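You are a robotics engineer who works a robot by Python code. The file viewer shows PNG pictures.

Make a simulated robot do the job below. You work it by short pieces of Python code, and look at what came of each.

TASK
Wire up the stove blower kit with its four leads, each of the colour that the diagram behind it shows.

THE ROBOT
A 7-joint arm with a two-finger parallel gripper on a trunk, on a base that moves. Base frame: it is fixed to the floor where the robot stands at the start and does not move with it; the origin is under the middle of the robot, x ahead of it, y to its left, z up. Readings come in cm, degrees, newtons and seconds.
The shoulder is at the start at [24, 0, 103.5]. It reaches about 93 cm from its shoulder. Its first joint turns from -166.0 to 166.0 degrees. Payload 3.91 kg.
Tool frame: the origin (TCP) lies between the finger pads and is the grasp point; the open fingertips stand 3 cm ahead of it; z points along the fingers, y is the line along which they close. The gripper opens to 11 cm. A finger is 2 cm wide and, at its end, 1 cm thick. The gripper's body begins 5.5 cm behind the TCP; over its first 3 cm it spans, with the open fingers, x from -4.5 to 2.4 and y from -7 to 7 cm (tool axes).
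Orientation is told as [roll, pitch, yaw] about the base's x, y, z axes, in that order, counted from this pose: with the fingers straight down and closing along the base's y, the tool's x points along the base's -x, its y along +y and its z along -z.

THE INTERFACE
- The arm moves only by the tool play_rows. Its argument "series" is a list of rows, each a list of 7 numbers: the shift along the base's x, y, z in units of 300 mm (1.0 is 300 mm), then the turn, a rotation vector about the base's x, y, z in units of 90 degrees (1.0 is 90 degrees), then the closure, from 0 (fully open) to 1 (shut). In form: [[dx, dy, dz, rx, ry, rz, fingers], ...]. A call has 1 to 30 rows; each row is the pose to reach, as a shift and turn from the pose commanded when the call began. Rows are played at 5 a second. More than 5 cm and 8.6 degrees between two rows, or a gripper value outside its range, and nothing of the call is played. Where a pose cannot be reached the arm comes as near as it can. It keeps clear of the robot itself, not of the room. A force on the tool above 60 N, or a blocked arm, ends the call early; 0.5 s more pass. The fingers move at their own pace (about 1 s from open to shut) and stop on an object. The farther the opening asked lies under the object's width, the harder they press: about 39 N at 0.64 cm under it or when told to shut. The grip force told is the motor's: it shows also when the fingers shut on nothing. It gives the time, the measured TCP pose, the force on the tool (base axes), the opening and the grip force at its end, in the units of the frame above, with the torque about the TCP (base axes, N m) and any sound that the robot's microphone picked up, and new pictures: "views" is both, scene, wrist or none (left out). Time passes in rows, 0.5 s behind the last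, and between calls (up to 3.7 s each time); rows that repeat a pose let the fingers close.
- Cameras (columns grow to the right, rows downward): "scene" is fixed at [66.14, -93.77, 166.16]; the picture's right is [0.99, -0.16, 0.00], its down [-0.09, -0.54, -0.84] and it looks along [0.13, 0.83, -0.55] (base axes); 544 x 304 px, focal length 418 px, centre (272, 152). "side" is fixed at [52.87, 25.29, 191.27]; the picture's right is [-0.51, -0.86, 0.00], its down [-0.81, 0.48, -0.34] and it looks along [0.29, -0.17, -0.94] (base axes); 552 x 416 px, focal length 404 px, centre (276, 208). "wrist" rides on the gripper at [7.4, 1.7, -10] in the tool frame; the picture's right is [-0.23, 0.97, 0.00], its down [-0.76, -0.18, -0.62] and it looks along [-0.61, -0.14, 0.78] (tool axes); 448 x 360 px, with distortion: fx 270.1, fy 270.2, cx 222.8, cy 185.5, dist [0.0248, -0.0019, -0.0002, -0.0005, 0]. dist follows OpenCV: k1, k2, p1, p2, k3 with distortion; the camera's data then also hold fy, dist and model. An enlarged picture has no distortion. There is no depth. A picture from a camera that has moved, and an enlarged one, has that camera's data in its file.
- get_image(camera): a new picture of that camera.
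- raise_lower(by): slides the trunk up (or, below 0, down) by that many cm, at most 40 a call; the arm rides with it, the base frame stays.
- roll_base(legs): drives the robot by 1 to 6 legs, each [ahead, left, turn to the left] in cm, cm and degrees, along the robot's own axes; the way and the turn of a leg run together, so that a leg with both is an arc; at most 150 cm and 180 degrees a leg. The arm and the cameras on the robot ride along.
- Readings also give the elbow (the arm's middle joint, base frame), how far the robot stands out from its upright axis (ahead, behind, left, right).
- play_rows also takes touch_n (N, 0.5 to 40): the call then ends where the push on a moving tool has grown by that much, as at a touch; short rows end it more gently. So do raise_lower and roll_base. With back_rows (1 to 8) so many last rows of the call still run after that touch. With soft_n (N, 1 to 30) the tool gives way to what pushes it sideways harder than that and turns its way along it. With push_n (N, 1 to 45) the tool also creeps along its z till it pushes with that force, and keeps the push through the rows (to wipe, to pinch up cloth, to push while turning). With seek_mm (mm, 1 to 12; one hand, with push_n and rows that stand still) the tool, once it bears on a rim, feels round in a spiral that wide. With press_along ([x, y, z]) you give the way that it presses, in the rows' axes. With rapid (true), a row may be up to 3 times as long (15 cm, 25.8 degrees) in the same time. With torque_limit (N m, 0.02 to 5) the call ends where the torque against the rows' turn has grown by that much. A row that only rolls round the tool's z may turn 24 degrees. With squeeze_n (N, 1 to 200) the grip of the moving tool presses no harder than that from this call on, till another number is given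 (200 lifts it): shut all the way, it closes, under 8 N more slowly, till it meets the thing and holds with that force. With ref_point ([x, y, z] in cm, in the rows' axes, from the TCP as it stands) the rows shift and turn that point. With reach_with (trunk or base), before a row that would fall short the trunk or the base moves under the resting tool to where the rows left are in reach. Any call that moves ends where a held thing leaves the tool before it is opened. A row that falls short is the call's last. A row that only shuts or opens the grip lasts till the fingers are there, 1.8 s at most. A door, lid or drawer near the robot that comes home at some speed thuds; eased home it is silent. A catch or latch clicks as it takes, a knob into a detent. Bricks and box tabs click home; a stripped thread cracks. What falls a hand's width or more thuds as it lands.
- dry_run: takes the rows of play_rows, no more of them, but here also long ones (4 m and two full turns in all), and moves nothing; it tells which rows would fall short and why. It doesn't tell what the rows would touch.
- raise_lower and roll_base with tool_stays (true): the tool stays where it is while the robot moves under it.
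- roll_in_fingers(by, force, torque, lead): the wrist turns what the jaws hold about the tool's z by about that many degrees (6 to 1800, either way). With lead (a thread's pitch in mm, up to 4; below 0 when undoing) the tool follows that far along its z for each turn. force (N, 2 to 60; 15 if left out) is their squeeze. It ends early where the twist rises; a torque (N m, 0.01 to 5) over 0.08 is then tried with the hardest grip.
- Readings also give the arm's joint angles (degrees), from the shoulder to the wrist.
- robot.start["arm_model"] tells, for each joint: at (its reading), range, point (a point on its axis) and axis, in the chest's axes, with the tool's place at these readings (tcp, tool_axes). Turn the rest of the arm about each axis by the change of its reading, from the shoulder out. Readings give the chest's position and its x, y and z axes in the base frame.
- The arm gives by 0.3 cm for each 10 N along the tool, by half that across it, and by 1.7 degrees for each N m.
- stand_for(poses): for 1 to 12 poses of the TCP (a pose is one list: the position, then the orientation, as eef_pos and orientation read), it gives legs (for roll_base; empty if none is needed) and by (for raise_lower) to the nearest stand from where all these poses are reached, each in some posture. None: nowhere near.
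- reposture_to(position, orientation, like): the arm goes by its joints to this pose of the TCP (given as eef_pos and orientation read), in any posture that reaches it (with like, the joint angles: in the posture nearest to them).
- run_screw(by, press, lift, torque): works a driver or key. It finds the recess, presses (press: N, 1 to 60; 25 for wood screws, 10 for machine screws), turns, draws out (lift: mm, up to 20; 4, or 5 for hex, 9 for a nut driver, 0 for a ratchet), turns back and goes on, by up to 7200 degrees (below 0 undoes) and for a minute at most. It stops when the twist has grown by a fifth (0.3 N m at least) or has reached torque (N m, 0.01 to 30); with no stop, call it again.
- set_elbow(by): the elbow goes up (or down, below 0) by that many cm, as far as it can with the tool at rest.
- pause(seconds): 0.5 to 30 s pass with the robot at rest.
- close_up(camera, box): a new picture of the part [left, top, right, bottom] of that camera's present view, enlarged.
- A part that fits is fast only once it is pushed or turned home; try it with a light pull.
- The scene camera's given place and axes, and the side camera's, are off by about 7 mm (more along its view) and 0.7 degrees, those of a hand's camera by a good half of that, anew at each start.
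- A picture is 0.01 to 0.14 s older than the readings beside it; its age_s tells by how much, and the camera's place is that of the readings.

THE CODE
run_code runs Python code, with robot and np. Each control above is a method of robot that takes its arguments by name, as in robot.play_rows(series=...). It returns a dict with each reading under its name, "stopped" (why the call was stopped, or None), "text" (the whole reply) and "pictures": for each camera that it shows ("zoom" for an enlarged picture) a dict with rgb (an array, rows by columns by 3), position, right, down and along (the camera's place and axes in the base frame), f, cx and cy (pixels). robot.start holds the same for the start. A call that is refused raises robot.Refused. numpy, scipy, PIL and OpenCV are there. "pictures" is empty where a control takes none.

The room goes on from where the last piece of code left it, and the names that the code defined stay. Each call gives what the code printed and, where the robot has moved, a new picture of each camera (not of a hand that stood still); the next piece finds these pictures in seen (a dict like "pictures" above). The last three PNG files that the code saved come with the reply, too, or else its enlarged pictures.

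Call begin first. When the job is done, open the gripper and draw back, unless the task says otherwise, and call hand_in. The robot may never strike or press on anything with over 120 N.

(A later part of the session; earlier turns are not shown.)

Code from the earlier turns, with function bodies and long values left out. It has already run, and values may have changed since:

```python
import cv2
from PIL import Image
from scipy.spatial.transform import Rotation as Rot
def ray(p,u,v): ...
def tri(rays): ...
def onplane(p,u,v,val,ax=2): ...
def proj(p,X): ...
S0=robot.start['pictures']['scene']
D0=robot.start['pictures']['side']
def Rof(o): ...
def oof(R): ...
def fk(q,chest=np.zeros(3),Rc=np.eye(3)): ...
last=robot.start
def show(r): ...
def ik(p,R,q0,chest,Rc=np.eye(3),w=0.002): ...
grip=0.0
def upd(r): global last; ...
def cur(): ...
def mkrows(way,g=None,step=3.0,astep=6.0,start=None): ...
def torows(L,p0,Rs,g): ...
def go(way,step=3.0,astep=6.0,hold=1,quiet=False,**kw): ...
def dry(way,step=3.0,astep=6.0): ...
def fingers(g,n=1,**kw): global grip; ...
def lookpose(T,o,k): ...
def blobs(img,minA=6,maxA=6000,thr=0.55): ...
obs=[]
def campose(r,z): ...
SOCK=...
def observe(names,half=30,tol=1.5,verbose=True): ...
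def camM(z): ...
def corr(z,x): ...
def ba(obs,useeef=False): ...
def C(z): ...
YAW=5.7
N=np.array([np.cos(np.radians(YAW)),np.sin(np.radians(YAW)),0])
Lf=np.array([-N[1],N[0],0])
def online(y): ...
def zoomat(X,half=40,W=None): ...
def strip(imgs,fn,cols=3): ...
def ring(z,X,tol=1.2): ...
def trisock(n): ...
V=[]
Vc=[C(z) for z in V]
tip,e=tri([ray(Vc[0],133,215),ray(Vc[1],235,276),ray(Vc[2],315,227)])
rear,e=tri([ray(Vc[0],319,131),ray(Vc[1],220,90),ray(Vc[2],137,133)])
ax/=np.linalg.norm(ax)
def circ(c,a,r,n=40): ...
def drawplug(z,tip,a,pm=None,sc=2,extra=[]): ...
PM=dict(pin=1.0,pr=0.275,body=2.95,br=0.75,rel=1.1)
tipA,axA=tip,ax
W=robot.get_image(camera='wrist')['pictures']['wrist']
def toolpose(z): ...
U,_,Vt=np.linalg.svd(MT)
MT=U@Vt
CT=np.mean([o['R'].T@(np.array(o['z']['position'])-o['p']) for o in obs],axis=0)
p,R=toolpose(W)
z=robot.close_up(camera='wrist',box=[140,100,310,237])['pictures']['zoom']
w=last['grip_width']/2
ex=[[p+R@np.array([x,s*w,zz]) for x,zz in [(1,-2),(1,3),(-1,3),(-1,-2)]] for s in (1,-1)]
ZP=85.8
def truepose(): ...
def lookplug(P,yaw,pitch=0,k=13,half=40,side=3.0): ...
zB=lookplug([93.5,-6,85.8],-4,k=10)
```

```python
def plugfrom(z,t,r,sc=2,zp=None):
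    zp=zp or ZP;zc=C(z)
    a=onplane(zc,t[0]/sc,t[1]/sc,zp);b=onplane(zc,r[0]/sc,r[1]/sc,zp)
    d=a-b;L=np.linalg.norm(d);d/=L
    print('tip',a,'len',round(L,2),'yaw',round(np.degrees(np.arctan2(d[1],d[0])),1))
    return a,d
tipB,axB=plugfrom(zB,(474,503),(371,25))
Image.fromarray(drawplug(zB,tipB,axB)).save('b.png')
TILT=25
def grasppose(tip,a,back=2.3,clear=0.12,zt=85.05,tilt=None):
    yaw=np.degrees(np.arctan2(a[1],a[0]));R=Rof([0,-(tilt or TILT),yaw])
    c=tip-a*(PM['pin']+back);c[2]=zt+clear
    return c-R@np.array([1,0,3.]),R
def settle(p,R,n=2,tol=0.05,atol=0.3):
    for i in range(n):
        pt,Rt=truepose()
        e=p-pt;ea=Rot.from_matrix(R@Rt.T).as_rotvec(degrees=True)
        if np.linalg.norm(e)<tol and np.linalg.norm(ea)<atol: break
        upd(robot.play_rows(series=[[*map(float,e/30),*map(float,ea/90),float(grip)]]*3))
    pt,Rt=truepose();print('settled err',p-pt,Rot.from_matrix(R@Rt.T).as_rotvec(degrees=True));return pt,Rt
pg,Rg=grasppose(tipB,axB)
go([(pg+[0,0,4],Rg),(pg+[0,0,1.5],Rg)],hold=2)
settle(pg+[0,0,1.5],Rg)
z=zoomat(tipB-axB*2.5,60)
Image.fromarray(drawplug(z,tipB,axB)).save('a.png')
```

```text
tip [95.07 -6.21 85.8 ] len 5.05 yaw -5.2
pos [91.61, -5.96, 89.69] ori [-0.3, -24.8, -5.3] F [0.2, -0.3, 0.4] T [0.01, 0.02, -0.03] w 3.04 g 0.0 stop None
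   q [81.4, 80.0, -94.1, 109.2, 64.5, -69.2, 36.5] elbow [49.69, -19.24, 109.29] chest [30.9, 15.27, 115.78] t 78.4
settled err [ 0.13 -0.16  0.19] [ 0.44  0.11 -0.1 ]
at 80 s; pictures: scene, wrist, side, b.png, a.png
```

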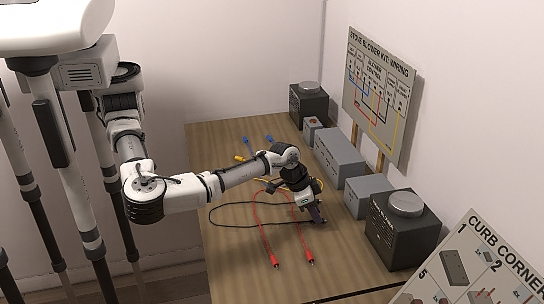

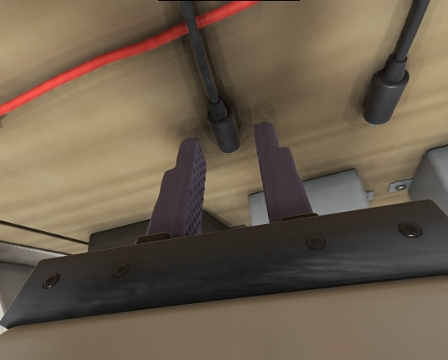

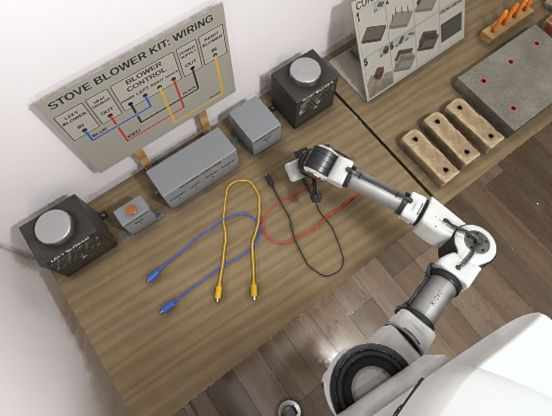

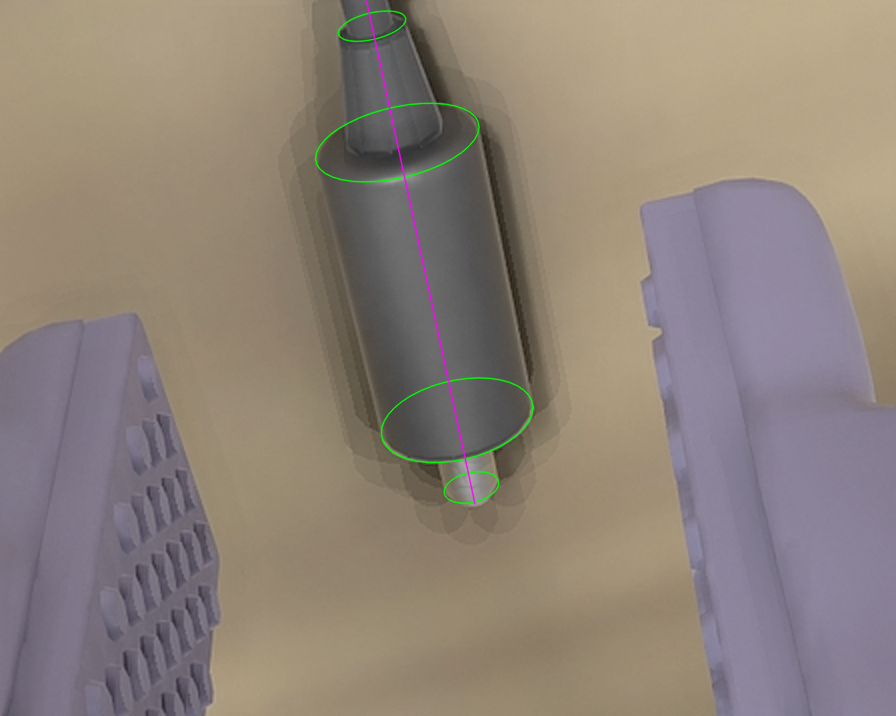

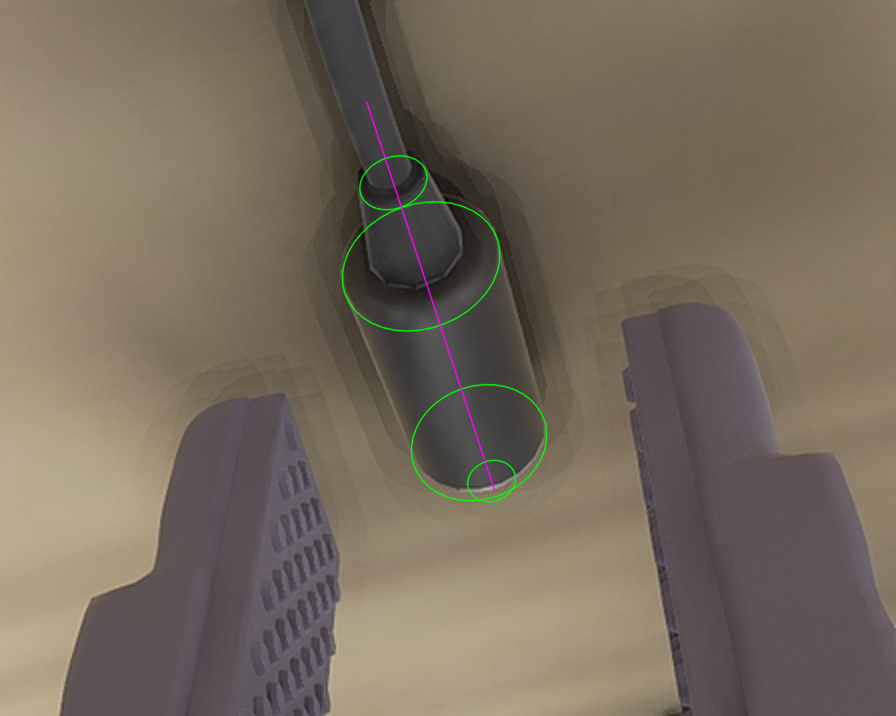

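```python
def rel(d,rv=(0,0,0),n=3,**kw):
    return upd(robot.play_rows(series=[[*[float(x)/30 for x in d],*[float(x)/90 for x in rv],float(grip)]]*n,**kw))
def pp(tag=''):
    pt,Rt=truepose();print(tag,'cam-derived',pt,oof(Rt),'| read',last['eef_pos'],last['orientation'],'chest',last['chest position']);return pt,Rt
pp('start')
upd(robot.pause(seconds=1));pp('pause')
rel([0,0,0]);pp('zero')
for d in [[0,0,0.2],[0,0,0.2],[0,0,-0.2],[0,0,-0.2],[0,0.2,0],[0,-0.2,0],[0,-0.2,0],[0,0.2,0],[0.2,0,0],[-0.2,0,0]]:
    rel(d);pp(d)
```

```text
start cam-derived [91.29 -5.72 89.62] [ -0.47 -25.15  -4.91] | read [91.27, -5.71, 89.47] [-0.4, -25.2, -5.0] chest [30.89, 15.28, 115.76]
pause cam-derived [91.3  -5.72 89.64] [ -0.45 -25.17  -4.93] | read [91.28, -5.71, 89.49] [-0.4, -25.2, -5.0] chest [30.9, 15.27, 115.76]
zero cam-derived [91.3  -5.72 89.64] [ -0.45 -25.17  -4.93] | read [91.28, -5.71, 89.49] [-0.4, -25.2, -5.0] chest [30.9, 15.27, 115.76]
[0, 0, 0.2] cam-derived [91.2  -5.66 89.88] [ -0.41 -25.2   -5.01] | read [91.46, -5.69, 89.83] [-0.4, -25.2, -5.0] chest [30.9, 15.27, 115.76]
[0, 0, 0.2] cam-derived [91.31 -5.76 90.06] [ -0.42 -25.12  -5.  ] | read [91.3, -5.78, 89.95] [-0.4, -25.2, -5.0] chest [30.9, 15.27, 115.76]
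[0, 0, -0.2] cam-derived [91.27 -5.72 89.87] [ -0.46 -25.05  -4.95] | read [91.35, -5.81, 89.93] [-0.4, -25.2, -5.0] chest [30.9, 15.27, 115.76]
[0, 0, -0.2] cam-derived [91.33 -5.82 89.71] [ -0.4  -25.04  -5.02] | read [91.43, -5.69, 89.59] [-0.4, -25.2, -5.0] chest [30.89, 15.27, 115.76]
[0, 0.2, 0] cam-derived [91.34 -5.55 89.6 ] [ -0.47 -25.08  -5.08] | read [91.37, -5.44, 89.53] [-0.4, -25.2, -5.0] chest [30.89, 15.27, 115.76]
[0, -0.2, 0] cam-derived [91.28 -5.71 89.69] [ -0.44 -25.11  -5.01] | read [91.5, -5.7, 89.72] [-0.4, -25.2, -5.0] chest [30.9, 15.28, 115.76]
[0, -0.2, 0] cam-derived [91.18 -5.96 89.69] [ -0.46 -25.16  -4.93] | read [91.35, -5.92, 89.62] [-0.4, -25.2, -5.0] chest [30.9, 15.28, 115.76]
[0, 0.2, 0] cam-derived [91.26 -5.83 89.59] [ -0.45 -25.02  -4.96] | read [91.31, -5.89, 89.64] [-0.4, -25.2, -5.0] chest [30.9, 15.27, 115.76]
[0.2, 0, 0] cam-derived [91.57 -5.72 89.69] [ -0.43 -25.07  -4.85] | read [91.53, -5.69, 89.76] [-0.4, -25.2, -5.0] chest [30.89, 15.27, 115.76]
[-0.2, 0, 0] cam-derived [91.29 -5.78 89.71] [ -0.34 -25.14  -4.94] | read [91.36, -5.68, 89.7] [-0.4, -25.2, -5.0] chest [30.9, 15.27, 115.76]
at 88 s; pictures: scene, wrist, side
```

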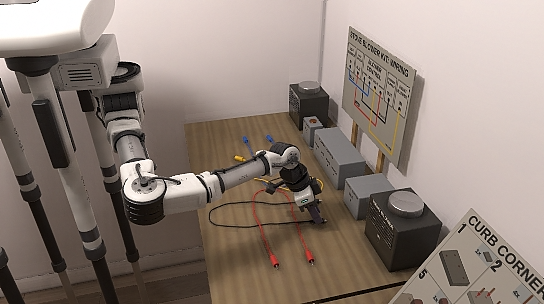

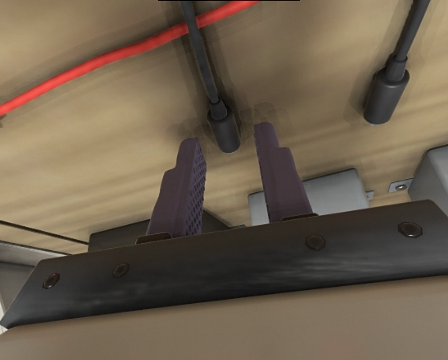

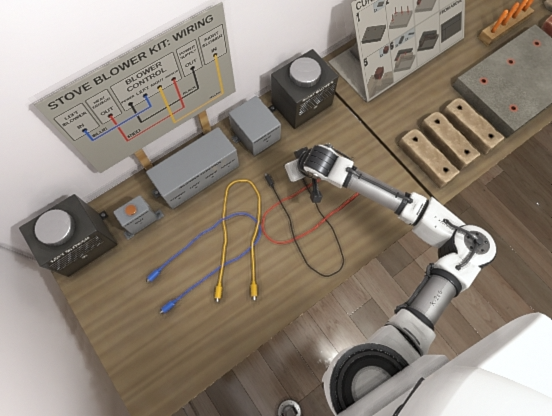

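```python
def est():
    pt,Rt=truepose();p,R=cur()
    return 0.6*pt+0.4*p,Rt
rel([0.1,-0.12,0],[0.4,0.1,-0.2])
print(pg)
r=upd(robot.play_rows(series=[[0,0,-i*0.15/30,0,0,0,grip] for i in range(1,14)],touch_n=3));print(r['text'][:400]);
pt,Rt=pp();print('corner',pt+Rt@[1,0,3])
```

```text
[91.42 -5.88 88.31]
clock: 92.4
eef_pos: [91.55, -5.95, 88.12]
orientation: [0.2, -24.6, -5.1]
contact_force: [-0.7, 0.9, 0.2]
ft_torque: [0.0, 0.02, -0.01]
grip_width: 3.04
grasp_force: 0.0
joint angles: [81.3, 78.8, -95.4, 108.5, 63.6, -68.1, 36.1]
elbow: [49.57, -18.86, 108.5]
joints allow a turn about the tool's z of: [170.0, -220.0]
trunk travel left (down, up): [-67.3, 1.0]
robot x, y, heading: [16.89, 15.5, 0.
 cam-derived [91.6  -5.82 88.25] [  0.24 -24.68  -5.29] | read [91.55, -5.95, 88.12] [0.2, -24.6, -5.1] chest [30.89, 15.28, 115.75]
corner [91.95 -5.84 85.11]
at 92 s; pictures: scene, wrist, side
```

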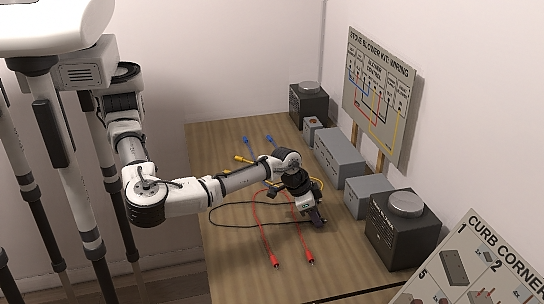

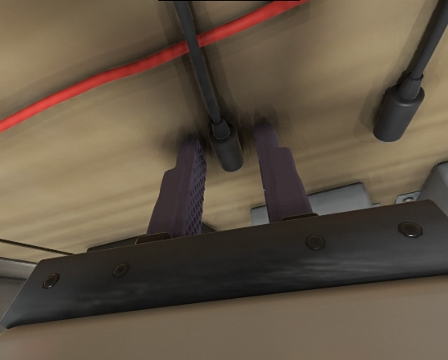

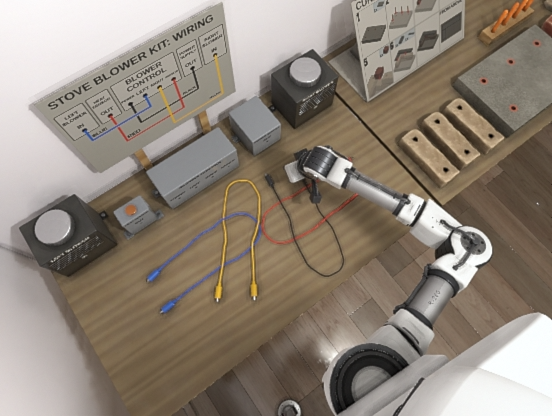

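```python
print(r['stopped'])
rel([0,0,0.08]);pg0,Rg0=est()
z0=zoomat(tipB-axB*2.5,45)
fingers(1.0,3)
z1=zoomat(tipB-axB*2.5,45)
pg1,Rg1=est()
go([(pg1+[0,0,3.2],Rg1)],step=1,hold=2)
W=robot.get_image(camera='wrist')['pictures']['wrist']
BOX=[186,107,273,177]
def handzoom(box=None): return robot.close_up(camera='wrist',box=box or BOX)['pictures']['zoom']
z2=handzoom()
tipT=Rg0.T@(tipB-pg0);tipT[1]=0;axT=Rg0.T@axB;axT[1]=0;axT/=np.linalg.norm(axT);print(tipT,axT)
p2,R2=toolpose(z2)
strip([drawplug(z0,tipB,axB),drawplug(z1,tipB,axB),drawplug(z2,p2+R2@tipT,R2@axT)],'a.png',cols=2)
```

```text
stopped in row 13: the force on the tool changed by as much as was asked; the commanded pose now lies on the row's line, as far along as the tool got
pos [91.52, -5.82, 88.23] ori [0.2, -24.6, -5.1] F [0.1, -0.8, 0.5] T [0.03, -0.02, 0.01] w 1.31 g 39.2 stop None
   q [81.3, 78.9, -95.2, 108.6, 63.7, -68.2, 36.1] elbow [49.58, -18.81, 108.55] chest [30.9, 15.27, 115.76] t 94.2
pos [91.36, -5.84, 91.56] ori [0.2, -24.6, -5.7] F [-0.1, -0.3, 0.1] T [-0.02, 0.01, 0.01] w 1.38 g 38.6 stop None
   q [81.6, 80.8, -91.9, 110.0, 66.5, -71.0, 36.5] elbow [49.6, -19.41, 109.87] chest [30.9, 15.27, 115.76] t 95.7
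[-2.18  0.    3.76] [-0.91  0.    0.42]
at 96 s; pictures: scene, wrist, side, a.png
```

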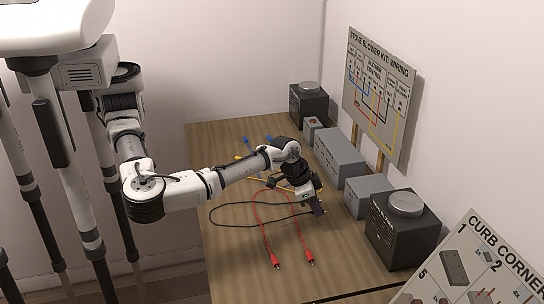

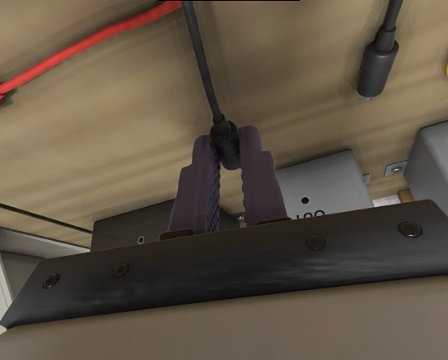

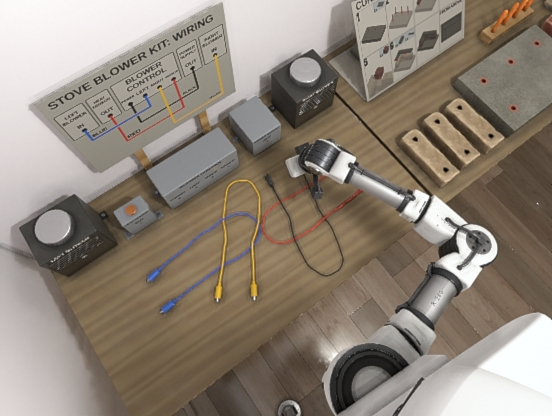

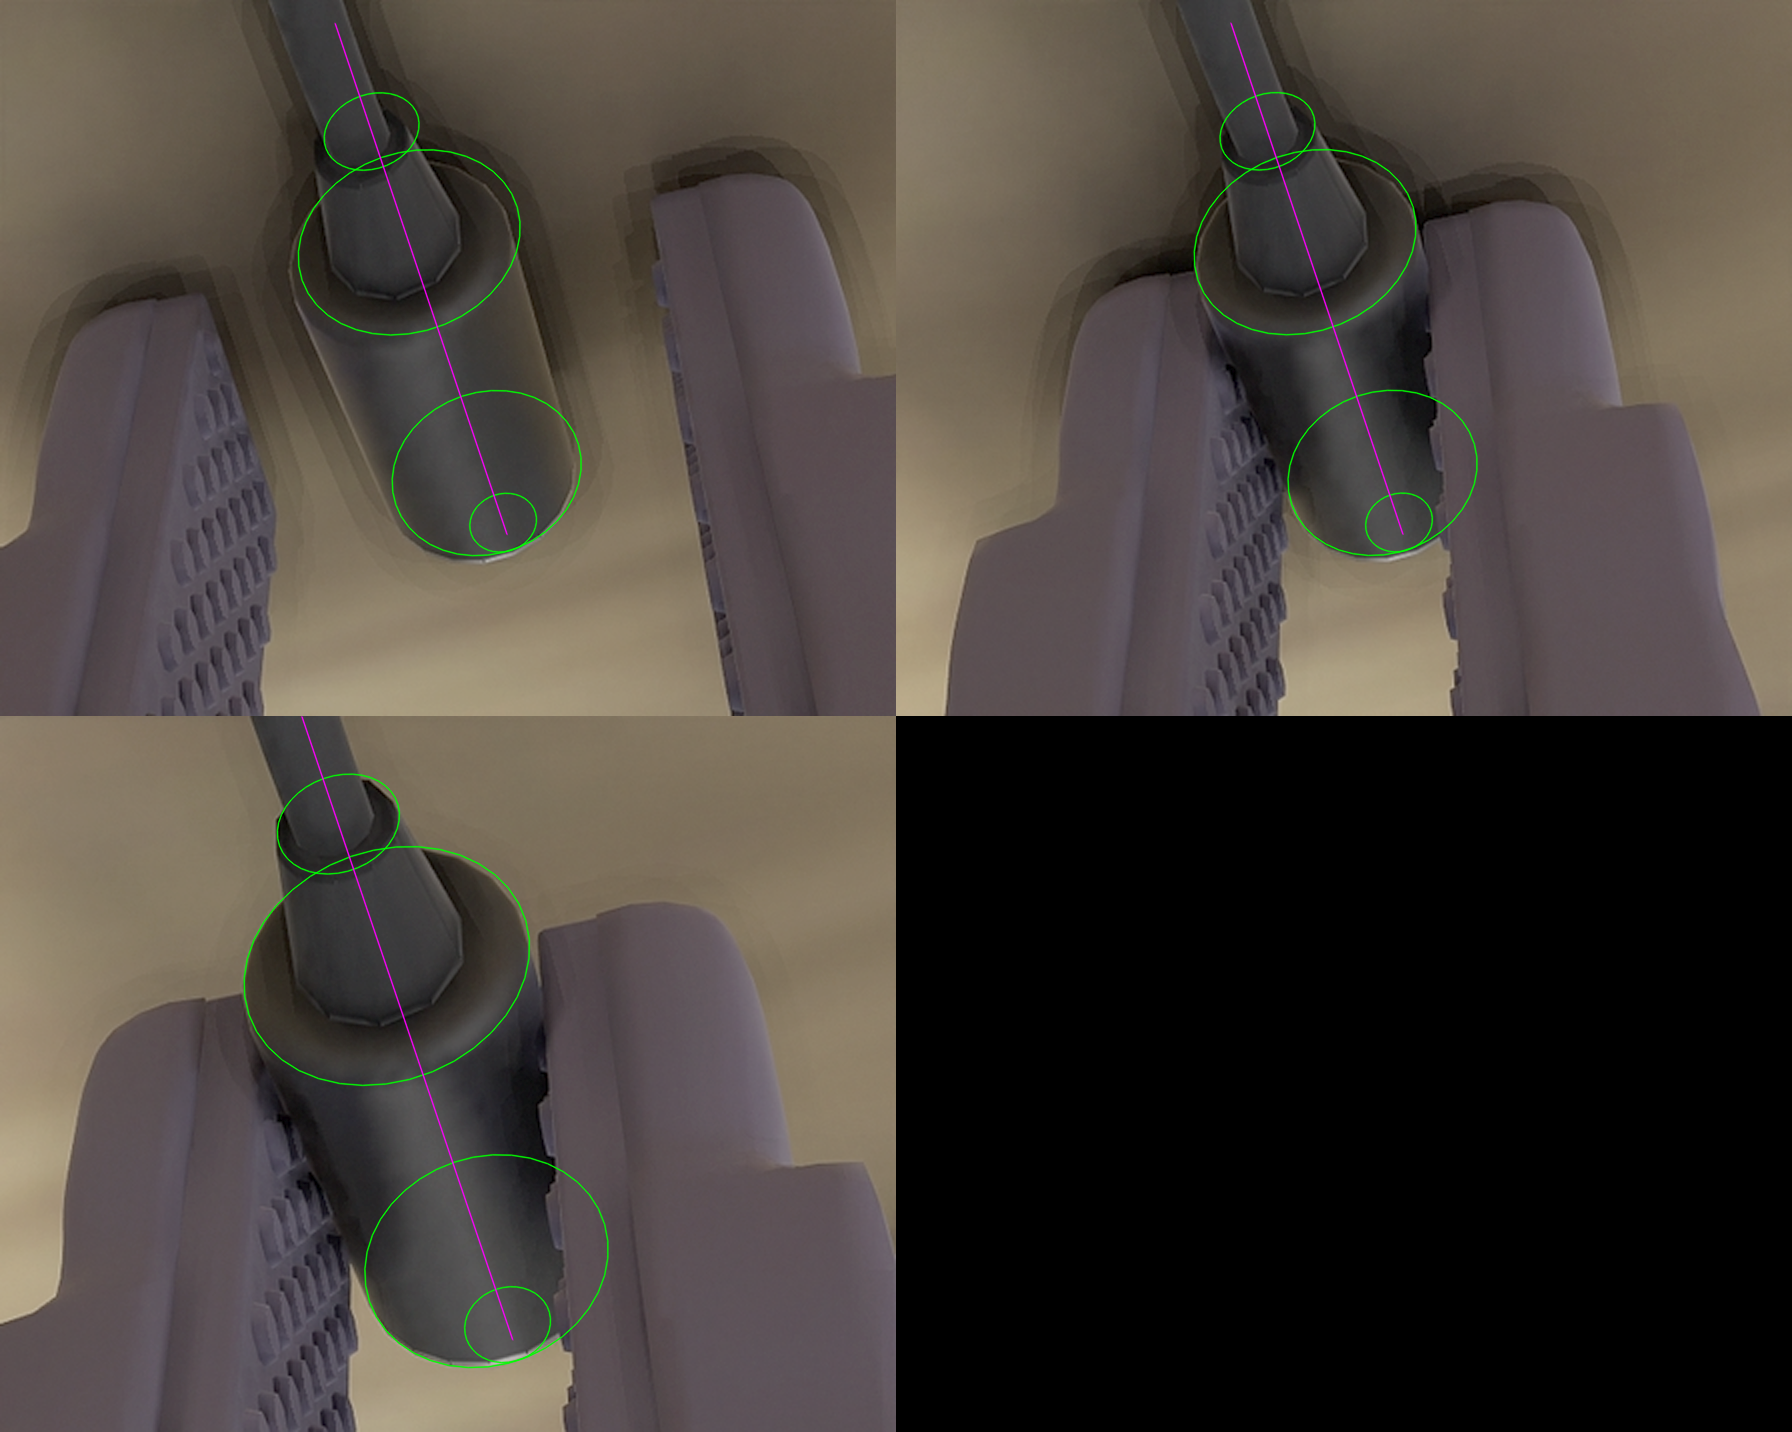

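```python
def insR(axT):
    t=np.degrees(np.arctan2(axT[2],-axT[0]));return Rof([0,-t,YAW])
def inspose(n,s):
    R=insR(axT);return SOCK[n]-N*s-R@tipT,R
def lineup(n,draw=True):
    z=handzoom([180,125,280,205]);pt,Rt=toolpose(z);tip=pt+Rt@tipT
    b=ring(z,SOCK[n],0.6)
    if draw: Image.fromarray(drawplug(z,tip,Rt@axT,extra=[circ(SOCK[n],N,0.35),[tip,tip+Rt@axT*((SOCK[n]-tip)@N)]])).save('a.png')
    gap=(SOCK[n]-tip)@N
    e0=SOCK[n]-tip
    print('by map: gap %.2f left %.2f up %.2f'%(gap,e0@Lf,e0[2]),'axis',Rt@axT-N)
    if b is None: print('no ring');return None
    o,d=ray(C(z),b[0],b[1]);X=o+d*((SOCK[n]-o)@N)/(d@N);e=X-tip
    print('by eye: left %.2f up %.2f'%(e@Lf,e[2]));return e-N*(e@N)
p,R=inspose('supply',2.0)
go([(p-N*2,R),(p,R)],step=1.5,hold=3)
e=lineup('supply')
```

```text
pos [97.6, -2.45, 91.6] ori [0.2, -24.9, 5.8] F [0.6, 0.2, -0.1] T [0.02, -0.02, 0.02] w 1.38 g 39.3 stop None
   q [71.3, 80.5, -90.2, 99.0, 71.0, -68.3, 23.7] elbow [55.54, -16.88, 110.03] chest [30.87, 15.35, 115.97] t 97.6
by map: gap 1.76 left -0.20 up 0.04 axis [-0.  0.  0.]
no ring
at 98 s; pictures: scene, wrist, side, a.png
```

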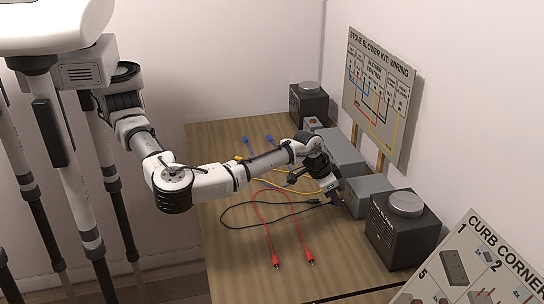

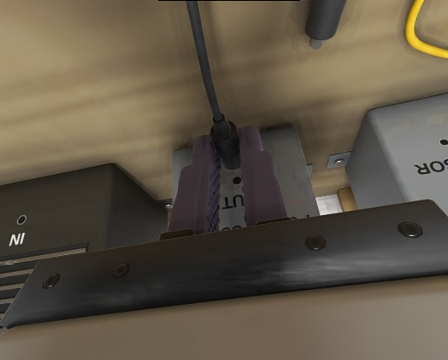

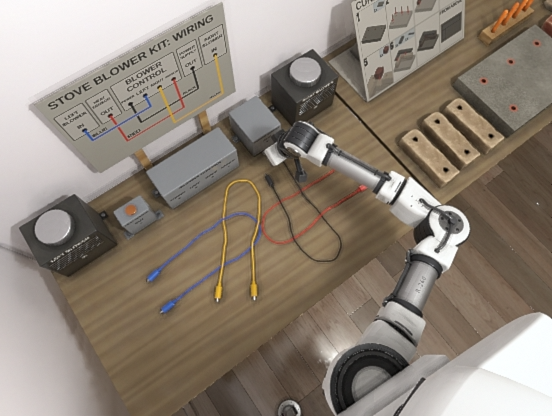

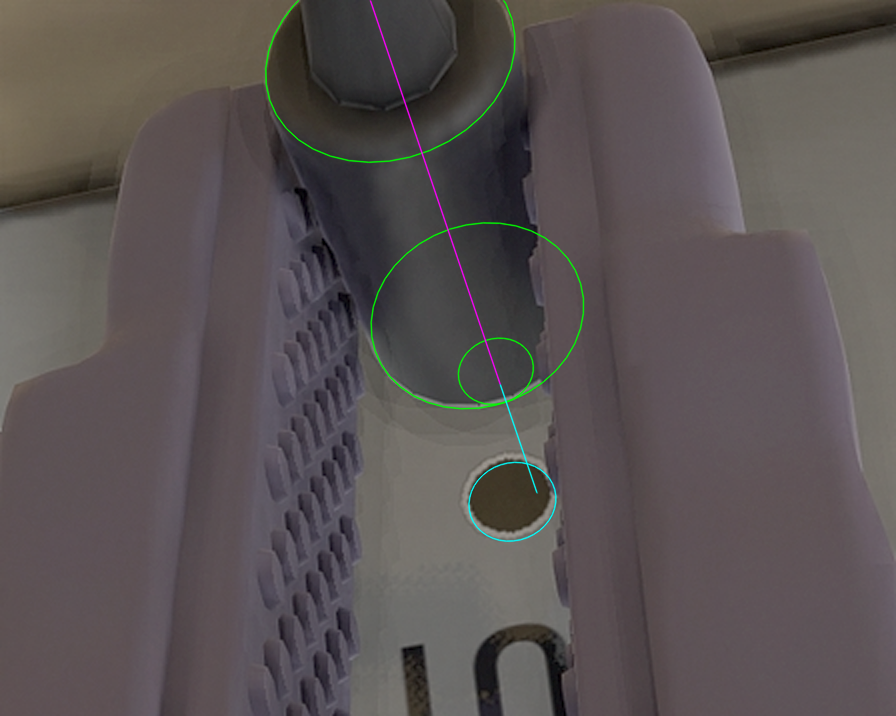

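```python
from scipy.ndimage import map_coordinates
UP=np.array([0,0,1.])
def projm(z,X):
    d=X-z['position'];zz=d@z['along'];return z['cx']+z['f']*(d@z['right'])/zz,z['cy']+z['f']*(d@z['down'])/zz
def ringfit(z,n,tol=0.4):
    zc=C(z);g=cv2.GaussianBlur(cv2.cvtColor(np.ascontiguousarray(z['rgb']),cv2.COLOR_RGB2GRAY).astype(float),(0,0),0.8)
    t=np.linspace(0,2*np.pi,48,endpoint=False);cc=np.outer(np.cos(t),Lf)+np.outer(np.sin(t),UP)
    r0=0.25 if n in('heat','sensor') else 0.35
    a=np.arange(-tol,tol+1e-6,0.0125);A,B=np.meshgrid(a,a);cen=SOCK[n]+A[...,None]*Lf+B[...,None]*UP
    def samp(r):
        u,v=projm(zc,cen[:,:,None,:]+r*cc);return map_coordinates(g,[v,u],order=1,mode='nearest')
    best=None
    for r in [r0-0.015,r0,r0+0.015]:
        ri=samp(r);S=np.clip(np.minimum(ri-samp(r-0.06),2*(ri-samp(r+0.06))),-10,40).mean(-1)
        i=np.unravel_index(S.argmax(),S.shape)
        if best is None or S[i]>best[0]: best=(S[i],cen[i],r)
    return best
def lineup(n,draw=True):
    z=handzoom([180,125,280,205]);pt,Rt=toolpose(z);tip=pt+Rt@tipT
    s,X,r=ringfit(z,n)
    gap=(SOCK[n]-tip)@N
    if draw: Image.fromarray(drawplug(z,tip,Rt@axT,extra=[circ(X,N,r),[tip,tip+Rt@axT*gap]])).save('a.png')
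    e0=SOCK[n]-tip;e=X-tip
    print('by map: gap %.2f left %.2f up %.2f | by eye: left %.2f up %.2f score %.1f'%(gap,e0@Lf,e0[2],e@Lf,e[2],s),'axis',Rt@axT-N)
    return e-N*(e@N),gap
e,gap=lineup('supply');rel(e+N*0.5)
e,gap=lineup('supply')
```

```text
by map: gap 1.76 left -0.20 up 0.04 | by eye: left -0.22 up -0.02 score 35.2 axis [-0.  0.  0.]
by map: gap 1.20 left 0.16 up -0.02 | by eye: left 0.09 up 0.03 score 24.0 axis [-0.  0.  0.]
at 98 s; pictures: scene, wrist, side, a.png
```

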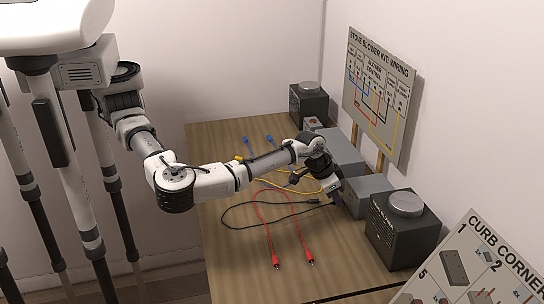

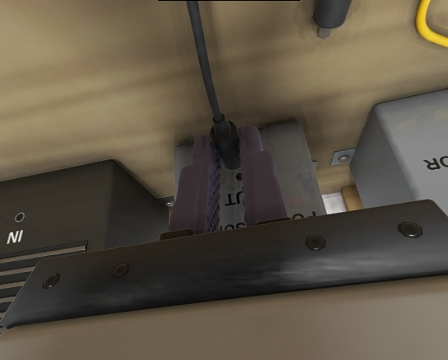

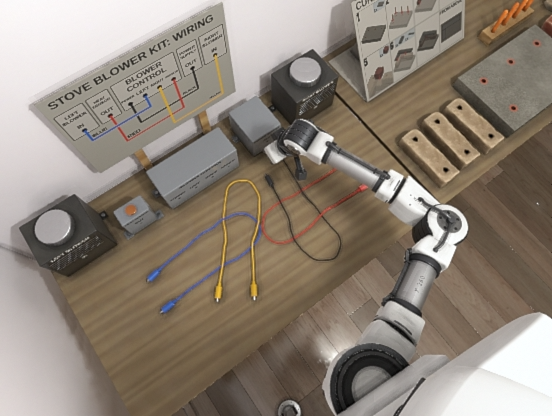

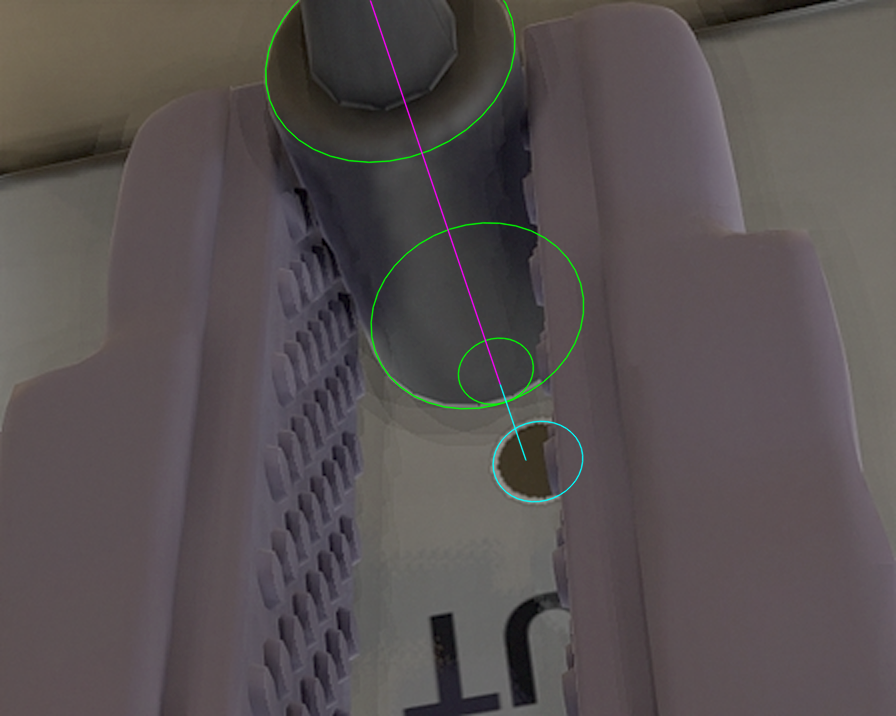

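```python
rel(e*0.8);e,gap=lineup('supply')
def brief(r):
    t=r['text'].split('\n');print([l for l in t if not any(l.startswith(k) for k in ['clock','joint','elbow','trunk','robot x','stands','chest','grasp_force'])])
def depth(n):
    p,R=est();tip=p+R@tipT;d=tip-SOCK[n];print('depth %.2f left %.2f up %.2f'%(d@N,d@Lf,d[2]));return d@N
def advance(dist,touch,step=0.12):
    k=int(np.ceil(dist/step))
    r=upd(robot.play_rows(series=[[*map(float,N*dist*i/k/30),0,0,0,float(grip)] for i in range(1,k+1)],touch_n=touch));brief(r);return r
advance(gap+0.9,4);depth('supply')
def sidezoom(X,cam='scene',half=25):
    P=S0 if cam=='scene' else D0
    u,v=proj(P,np.array(X)+[1.6,0,-3.3]);H,Wd=P['rgb'].shape[:2];hw=half*Wd/H
    return robot.close_up(camera=cam,box=[int(u-hw),int(v-half),int(u+hw),int(v+half)])['pictures']['zoom']
z=handzoom([180,125,280,205]);z2=sidezoom(SOCK['supply'])
strip([z['rgb'],z2['rgb']],'a.png')
```

```text
by map: gap 1.37 left 0.25 up 0.16 | by eye: left 0.09 up 0.05 score 23.1 axis [-0.  0.  0.]
['eef_pos: [100.01, -2.5, 91.58]', 'orientation: [0.2, -24.9, 5.8]', 'contact_force: [1.0, 1.2, -0.1]', 'ft_torque: [0.01, -0.01, 0.0]', 'grip_width: 1.38', "stopped in row 18: the force on the tool changed by as much as was asked; the commanded pose now lies on the row's line, as far along as the tool got"]
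depth 0.56 left -0.15 up -0.10
at 103 s; pictures: scene, wrist, side, a.png
```

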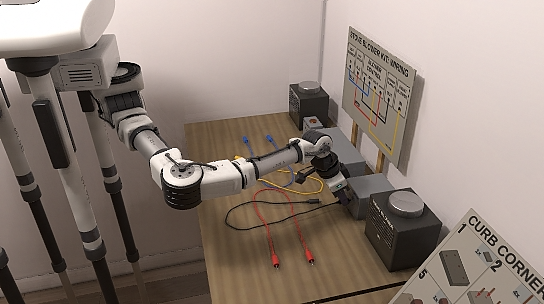

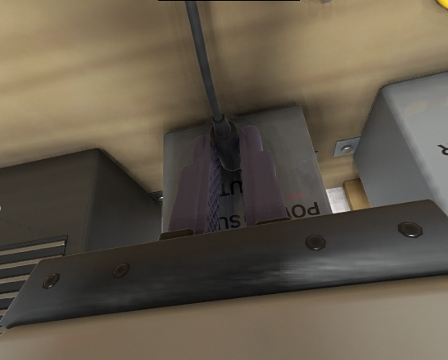

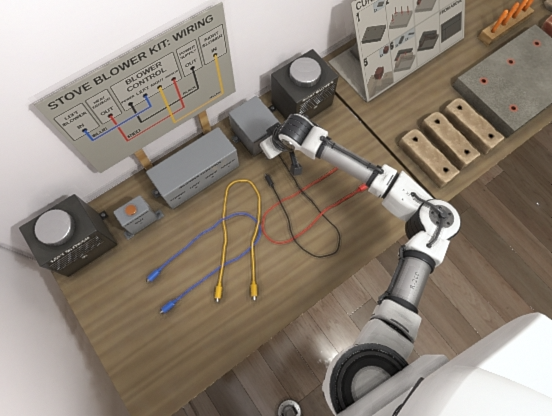

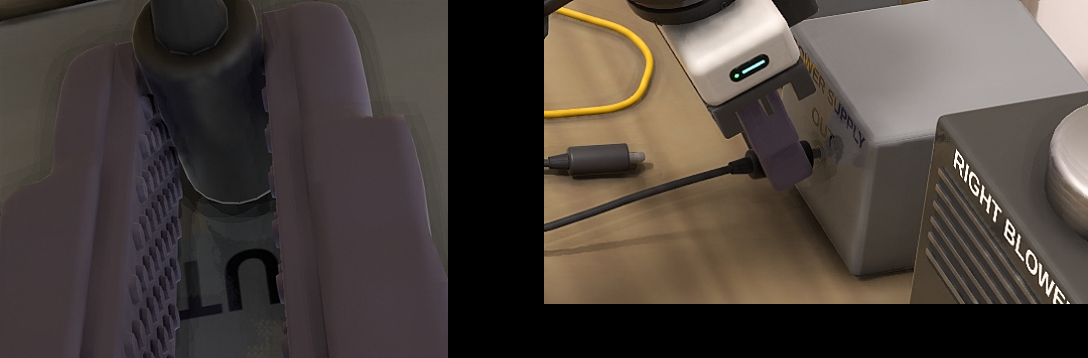

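```python
advance(1.1,20,step=0.08);depth('supply')
z=handzoom([180,125,280,205]);z2=sidezoom(SOCK['supply'])
strip([z['rgb'],z2['rgb']],'a.png')
```

```text
['eef_pos: [100.67, -2.43, 91.49]', 'orientation: [0.3, -24.2, 5.9]', 'contact_force: [-9.5, 1.2, 0.5]', 'ft_torque: [-0.02, 0.2, 0.06]', 'grip_width: 1.38', 'heard: snap']
depth 1.10 left -0.21 up -0.11
at 106 s; pictures: scene, wrist, side, a.png
```

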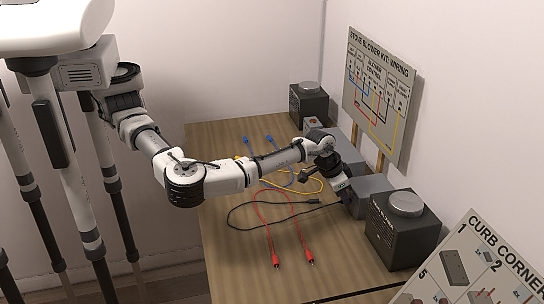

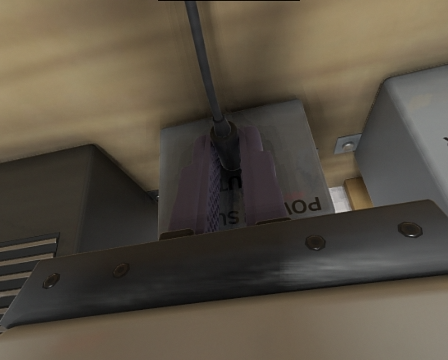

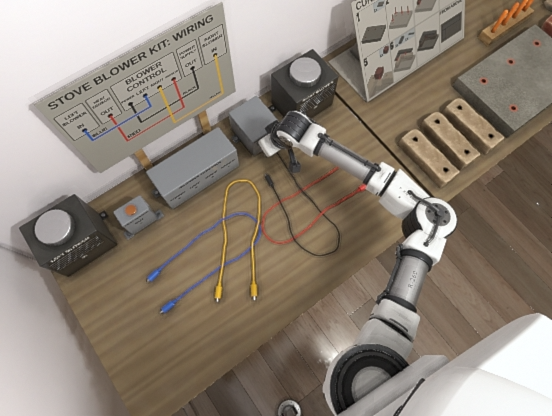

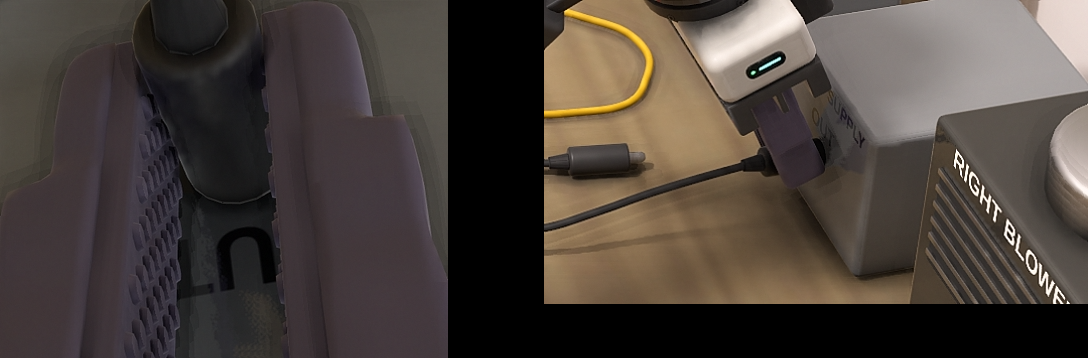

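```python
def meanF(r):
    for k in r:
        if 'mean' in k: return np.array(r[k],float)
    return np.array(r['contact_force'],float)
r=rel(-N*0.3,n=4);print([k for k in r if k not in robot.start]);print(meanF(r)@N);depth('supply')
for i in range(8):
    r=rel(-N*0.08,n=4);f=meanF(r)@N;print('F',round(f,1),end=' ');depth('supply')
    if f>2.0: break
brief(r)
```

```text
['mean force', "joints allow a turn about the tool's z of"]
-0.4599163451547688
depth 1.16 left -0.11 up -0.18
F 0.8 depth 1.15 left -0.15 up -0.11
F 3.8 depth 1.11 left -0.19 up -0.12
['eef_pos: [100.64, -2.43, 91.45]', 'orientation: [0.2, -25.0, 5.8]', 'contact_force: [2.7, 2.4, 0.9]', 'mean force: [3.6, 1.93, 0.26]', 'ft_torque: [0.06, -0.12, 0.07]', 'grip_width: 1.38']
at 109 s; pictures: scene, wrist, side
```

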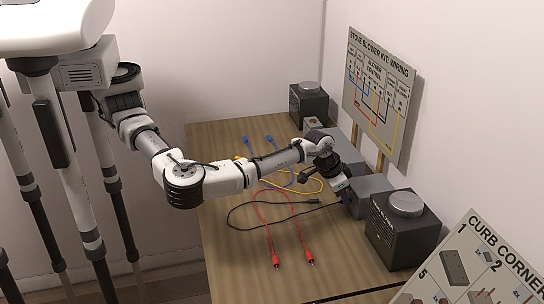

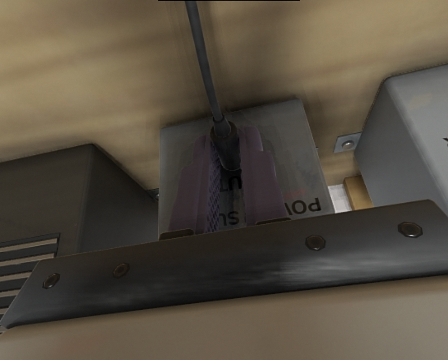

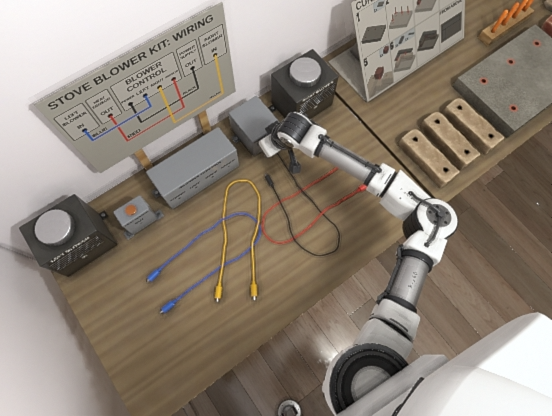

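```python
def letgo():
    r=rel(N*0.35,n=4);print('F',meanF(r))
    r=rel(-N*0.15,n=3);print('F',meanF(r))
    fingers(0.72,2)
    p,R=cur()
    go([(p-N*1.2+UP*3,R),(p-N*5+UP*7,R)],step=1.2)
letgo()
z=zoomat(SOCK['supply']-N*1.5,40);z2=sidezoom(SOCK['supply'],half=25)
strip([z['rgb'],z2['rgb']],'a.png')
zA=lookplug(tipA-axA*2,-4,k=10)
Image.fromarray(drawplug(zA,tipA,axA)).save('b.png')
```

```text
F [-4.87  1.89  1.02]
F [-1.95  1.35  0.13]
pos [100.67, -2.46, 91.53] ori [0.1, -24.7, 5.8] F [0.0, 0.6, 0.3] T [0.0, -0.03, 0.02] w 3.07 g 0.1 stop None
   q [66.6, 81.0, -89.3, 92.2, 72.5, -67.9, 21.4] elbow [58.35, -15.82, 109.87] chest [30.83, 15.26, 115.64] t 111.8
pos [95.95, -3.0, 98.59] ori [0.1, -24.7, 5.8] F [0.7, -0.4, -0.4] T [0.01, -0.02, 0.02] w 3.07 g 0.1 stop None
   q [73.6, 85.3, -84.2, 102.5, 77.1, -73.9, 23.6] elbow [54.28, -18.14, 113.01] chest [30.76, 15.2, 115.93] t 113.8
pos [90.38, 3.4, 94.94] ori [-0.4, -0.2, -4.2] F [-0.7, -0.1, -0.3] T [0.0, 0.01, 0.01] w 3.07 g 0.1 stop None
   q [64.4, 89.9, -89.3, 101.8, 89.7, -90.8, 41.8] elbow [59.85, -15.48, 115.05] chest [30.71, 15.33, 115.08] t 115.5
at 116 s; pictures: scene, wrist, side, a.png, b.png
```

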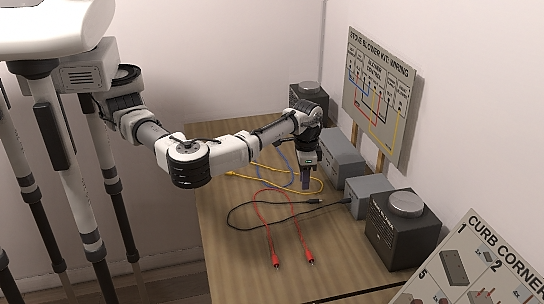

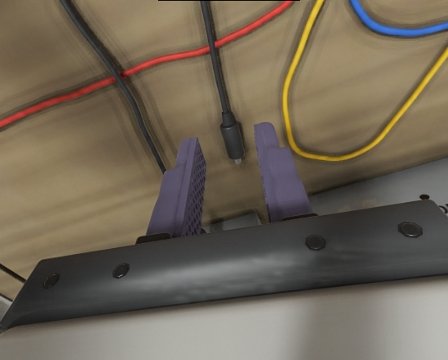

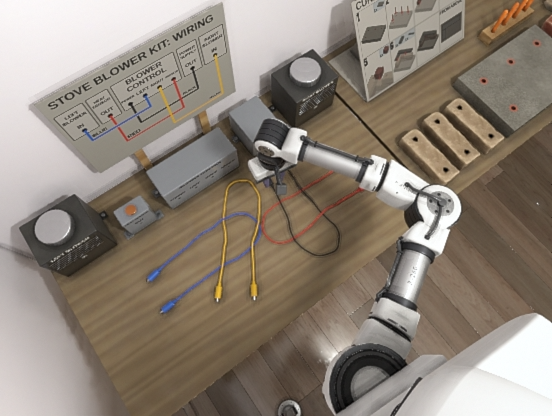

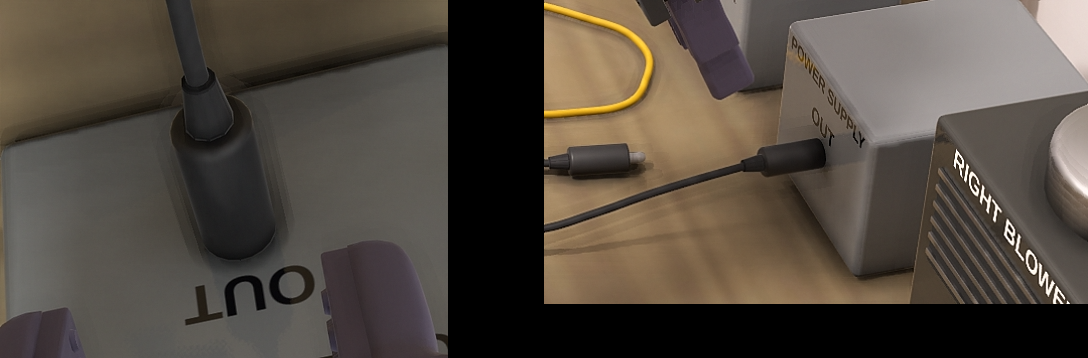

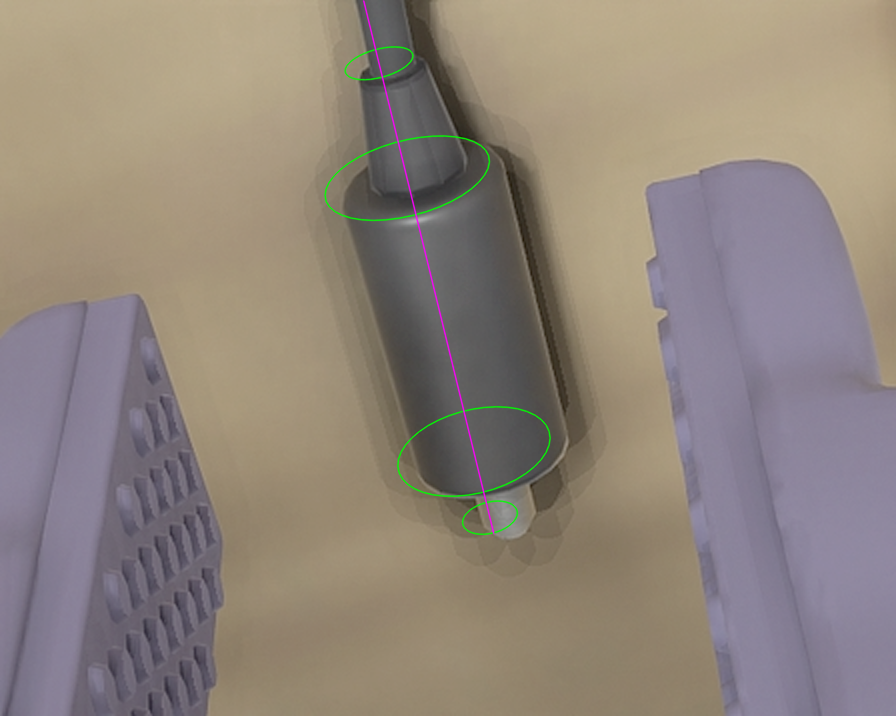

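```python
def pick(tip,a,lift=4,back=2.3):
    global tipT,axT
    pg,Rg=grasppose(tip,a,back=back)
    go([(pg+UP*5,Rg),(pg+UP*1.2,Rg)],step=2.5,hold=3,quiet=True)
    p,R=est();e=pg+UP*1.2-p;ea=Rot.from_matrix(Rg@R.T).as_rotvec(degrees=True);print('err',e,ea)
    rel(e,ea)
    r=upd(robot.play_rows(series=[[0,0,-i*0.12/30,0,0,0,grip] for i in range(1,16)],touch_n=3));print(r['stopped'])
    p,R=est();c=p+R@[1,0,3];print('corner',c)
    if not r['stopped'] or abs(c[2]-85.05)>0.25:
        print('unexpected');return None
    rel([0,0,0.08]);pg0,Rg0=est()
    z0=handzoom()
    tipT=Rg0.T@(tip-pg0);print('side offset',tipT[1]);tipT[1]=0;axT=Rg0.T@a;axT[1]=0;axT/=np.linalg.norm(axT);print(tipT,axT)
    fingers(1.0,3)
    pg1,Rg1=est()
    go([(pg1+UP*lift,Rg1)],step=1,hold=2)
    z2=handzoom();p2,R2=toolpose(z2)
    strip([drawplug(z0,tip,a),drawplug(z2,p2+R2@tipT,R2@axT)],'a.png',cols=2)
    return z2
tipA,axA=plugfrom(zA,(513,535),(394,70))
z2=pick(tipA,axA)
```

```text
tip [96.    2.84 85.8 ] len 5.0 yaw -3.4
err [ 0.2   0.23 -0.15] [-0.36 -0.23 -0.17]
stopped in row 13: the force on the tool changed by as much as was asked; the commanded pose now lies on the row's line, as far along as the tool got
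corner [92.65  3.16 85.01]
side offset -0.1329888618002663
[-2.38  0.    3.72] [-0.9   0.    0.43]
pos [92.34, 3.11, 88.34] ori [-0.2, -25.2, -3.2] F [0.1, -0.1, -0.2] T [0.0, -0.02, 0.01] w 1.34 g 38.9 stop None
   q [73.1, 81.4, -96.8, 114.1, 60.5, -70.2, 48.9] elbow [54.87, -17.46, 108.98] chest [30.9, 15.36, 114.9] t 123.5
pos [92.33, 3.35, 92.18] ori [-0.2, -25.2, -3.2] F [0.1, 0.1, 0.3] T [0.02, 0.03, -0.02] w 1.34 g 38.8 stop None
   q [73.1, 83.7, -92.5, 115.2, 64.5, -73.3, 48.3] elbow [54.59, -17.62, 111.02] chest [30.9, 15.36, 114.9] t 124.8
at 125 s; pictures: scene, wrist, side, a.png
```

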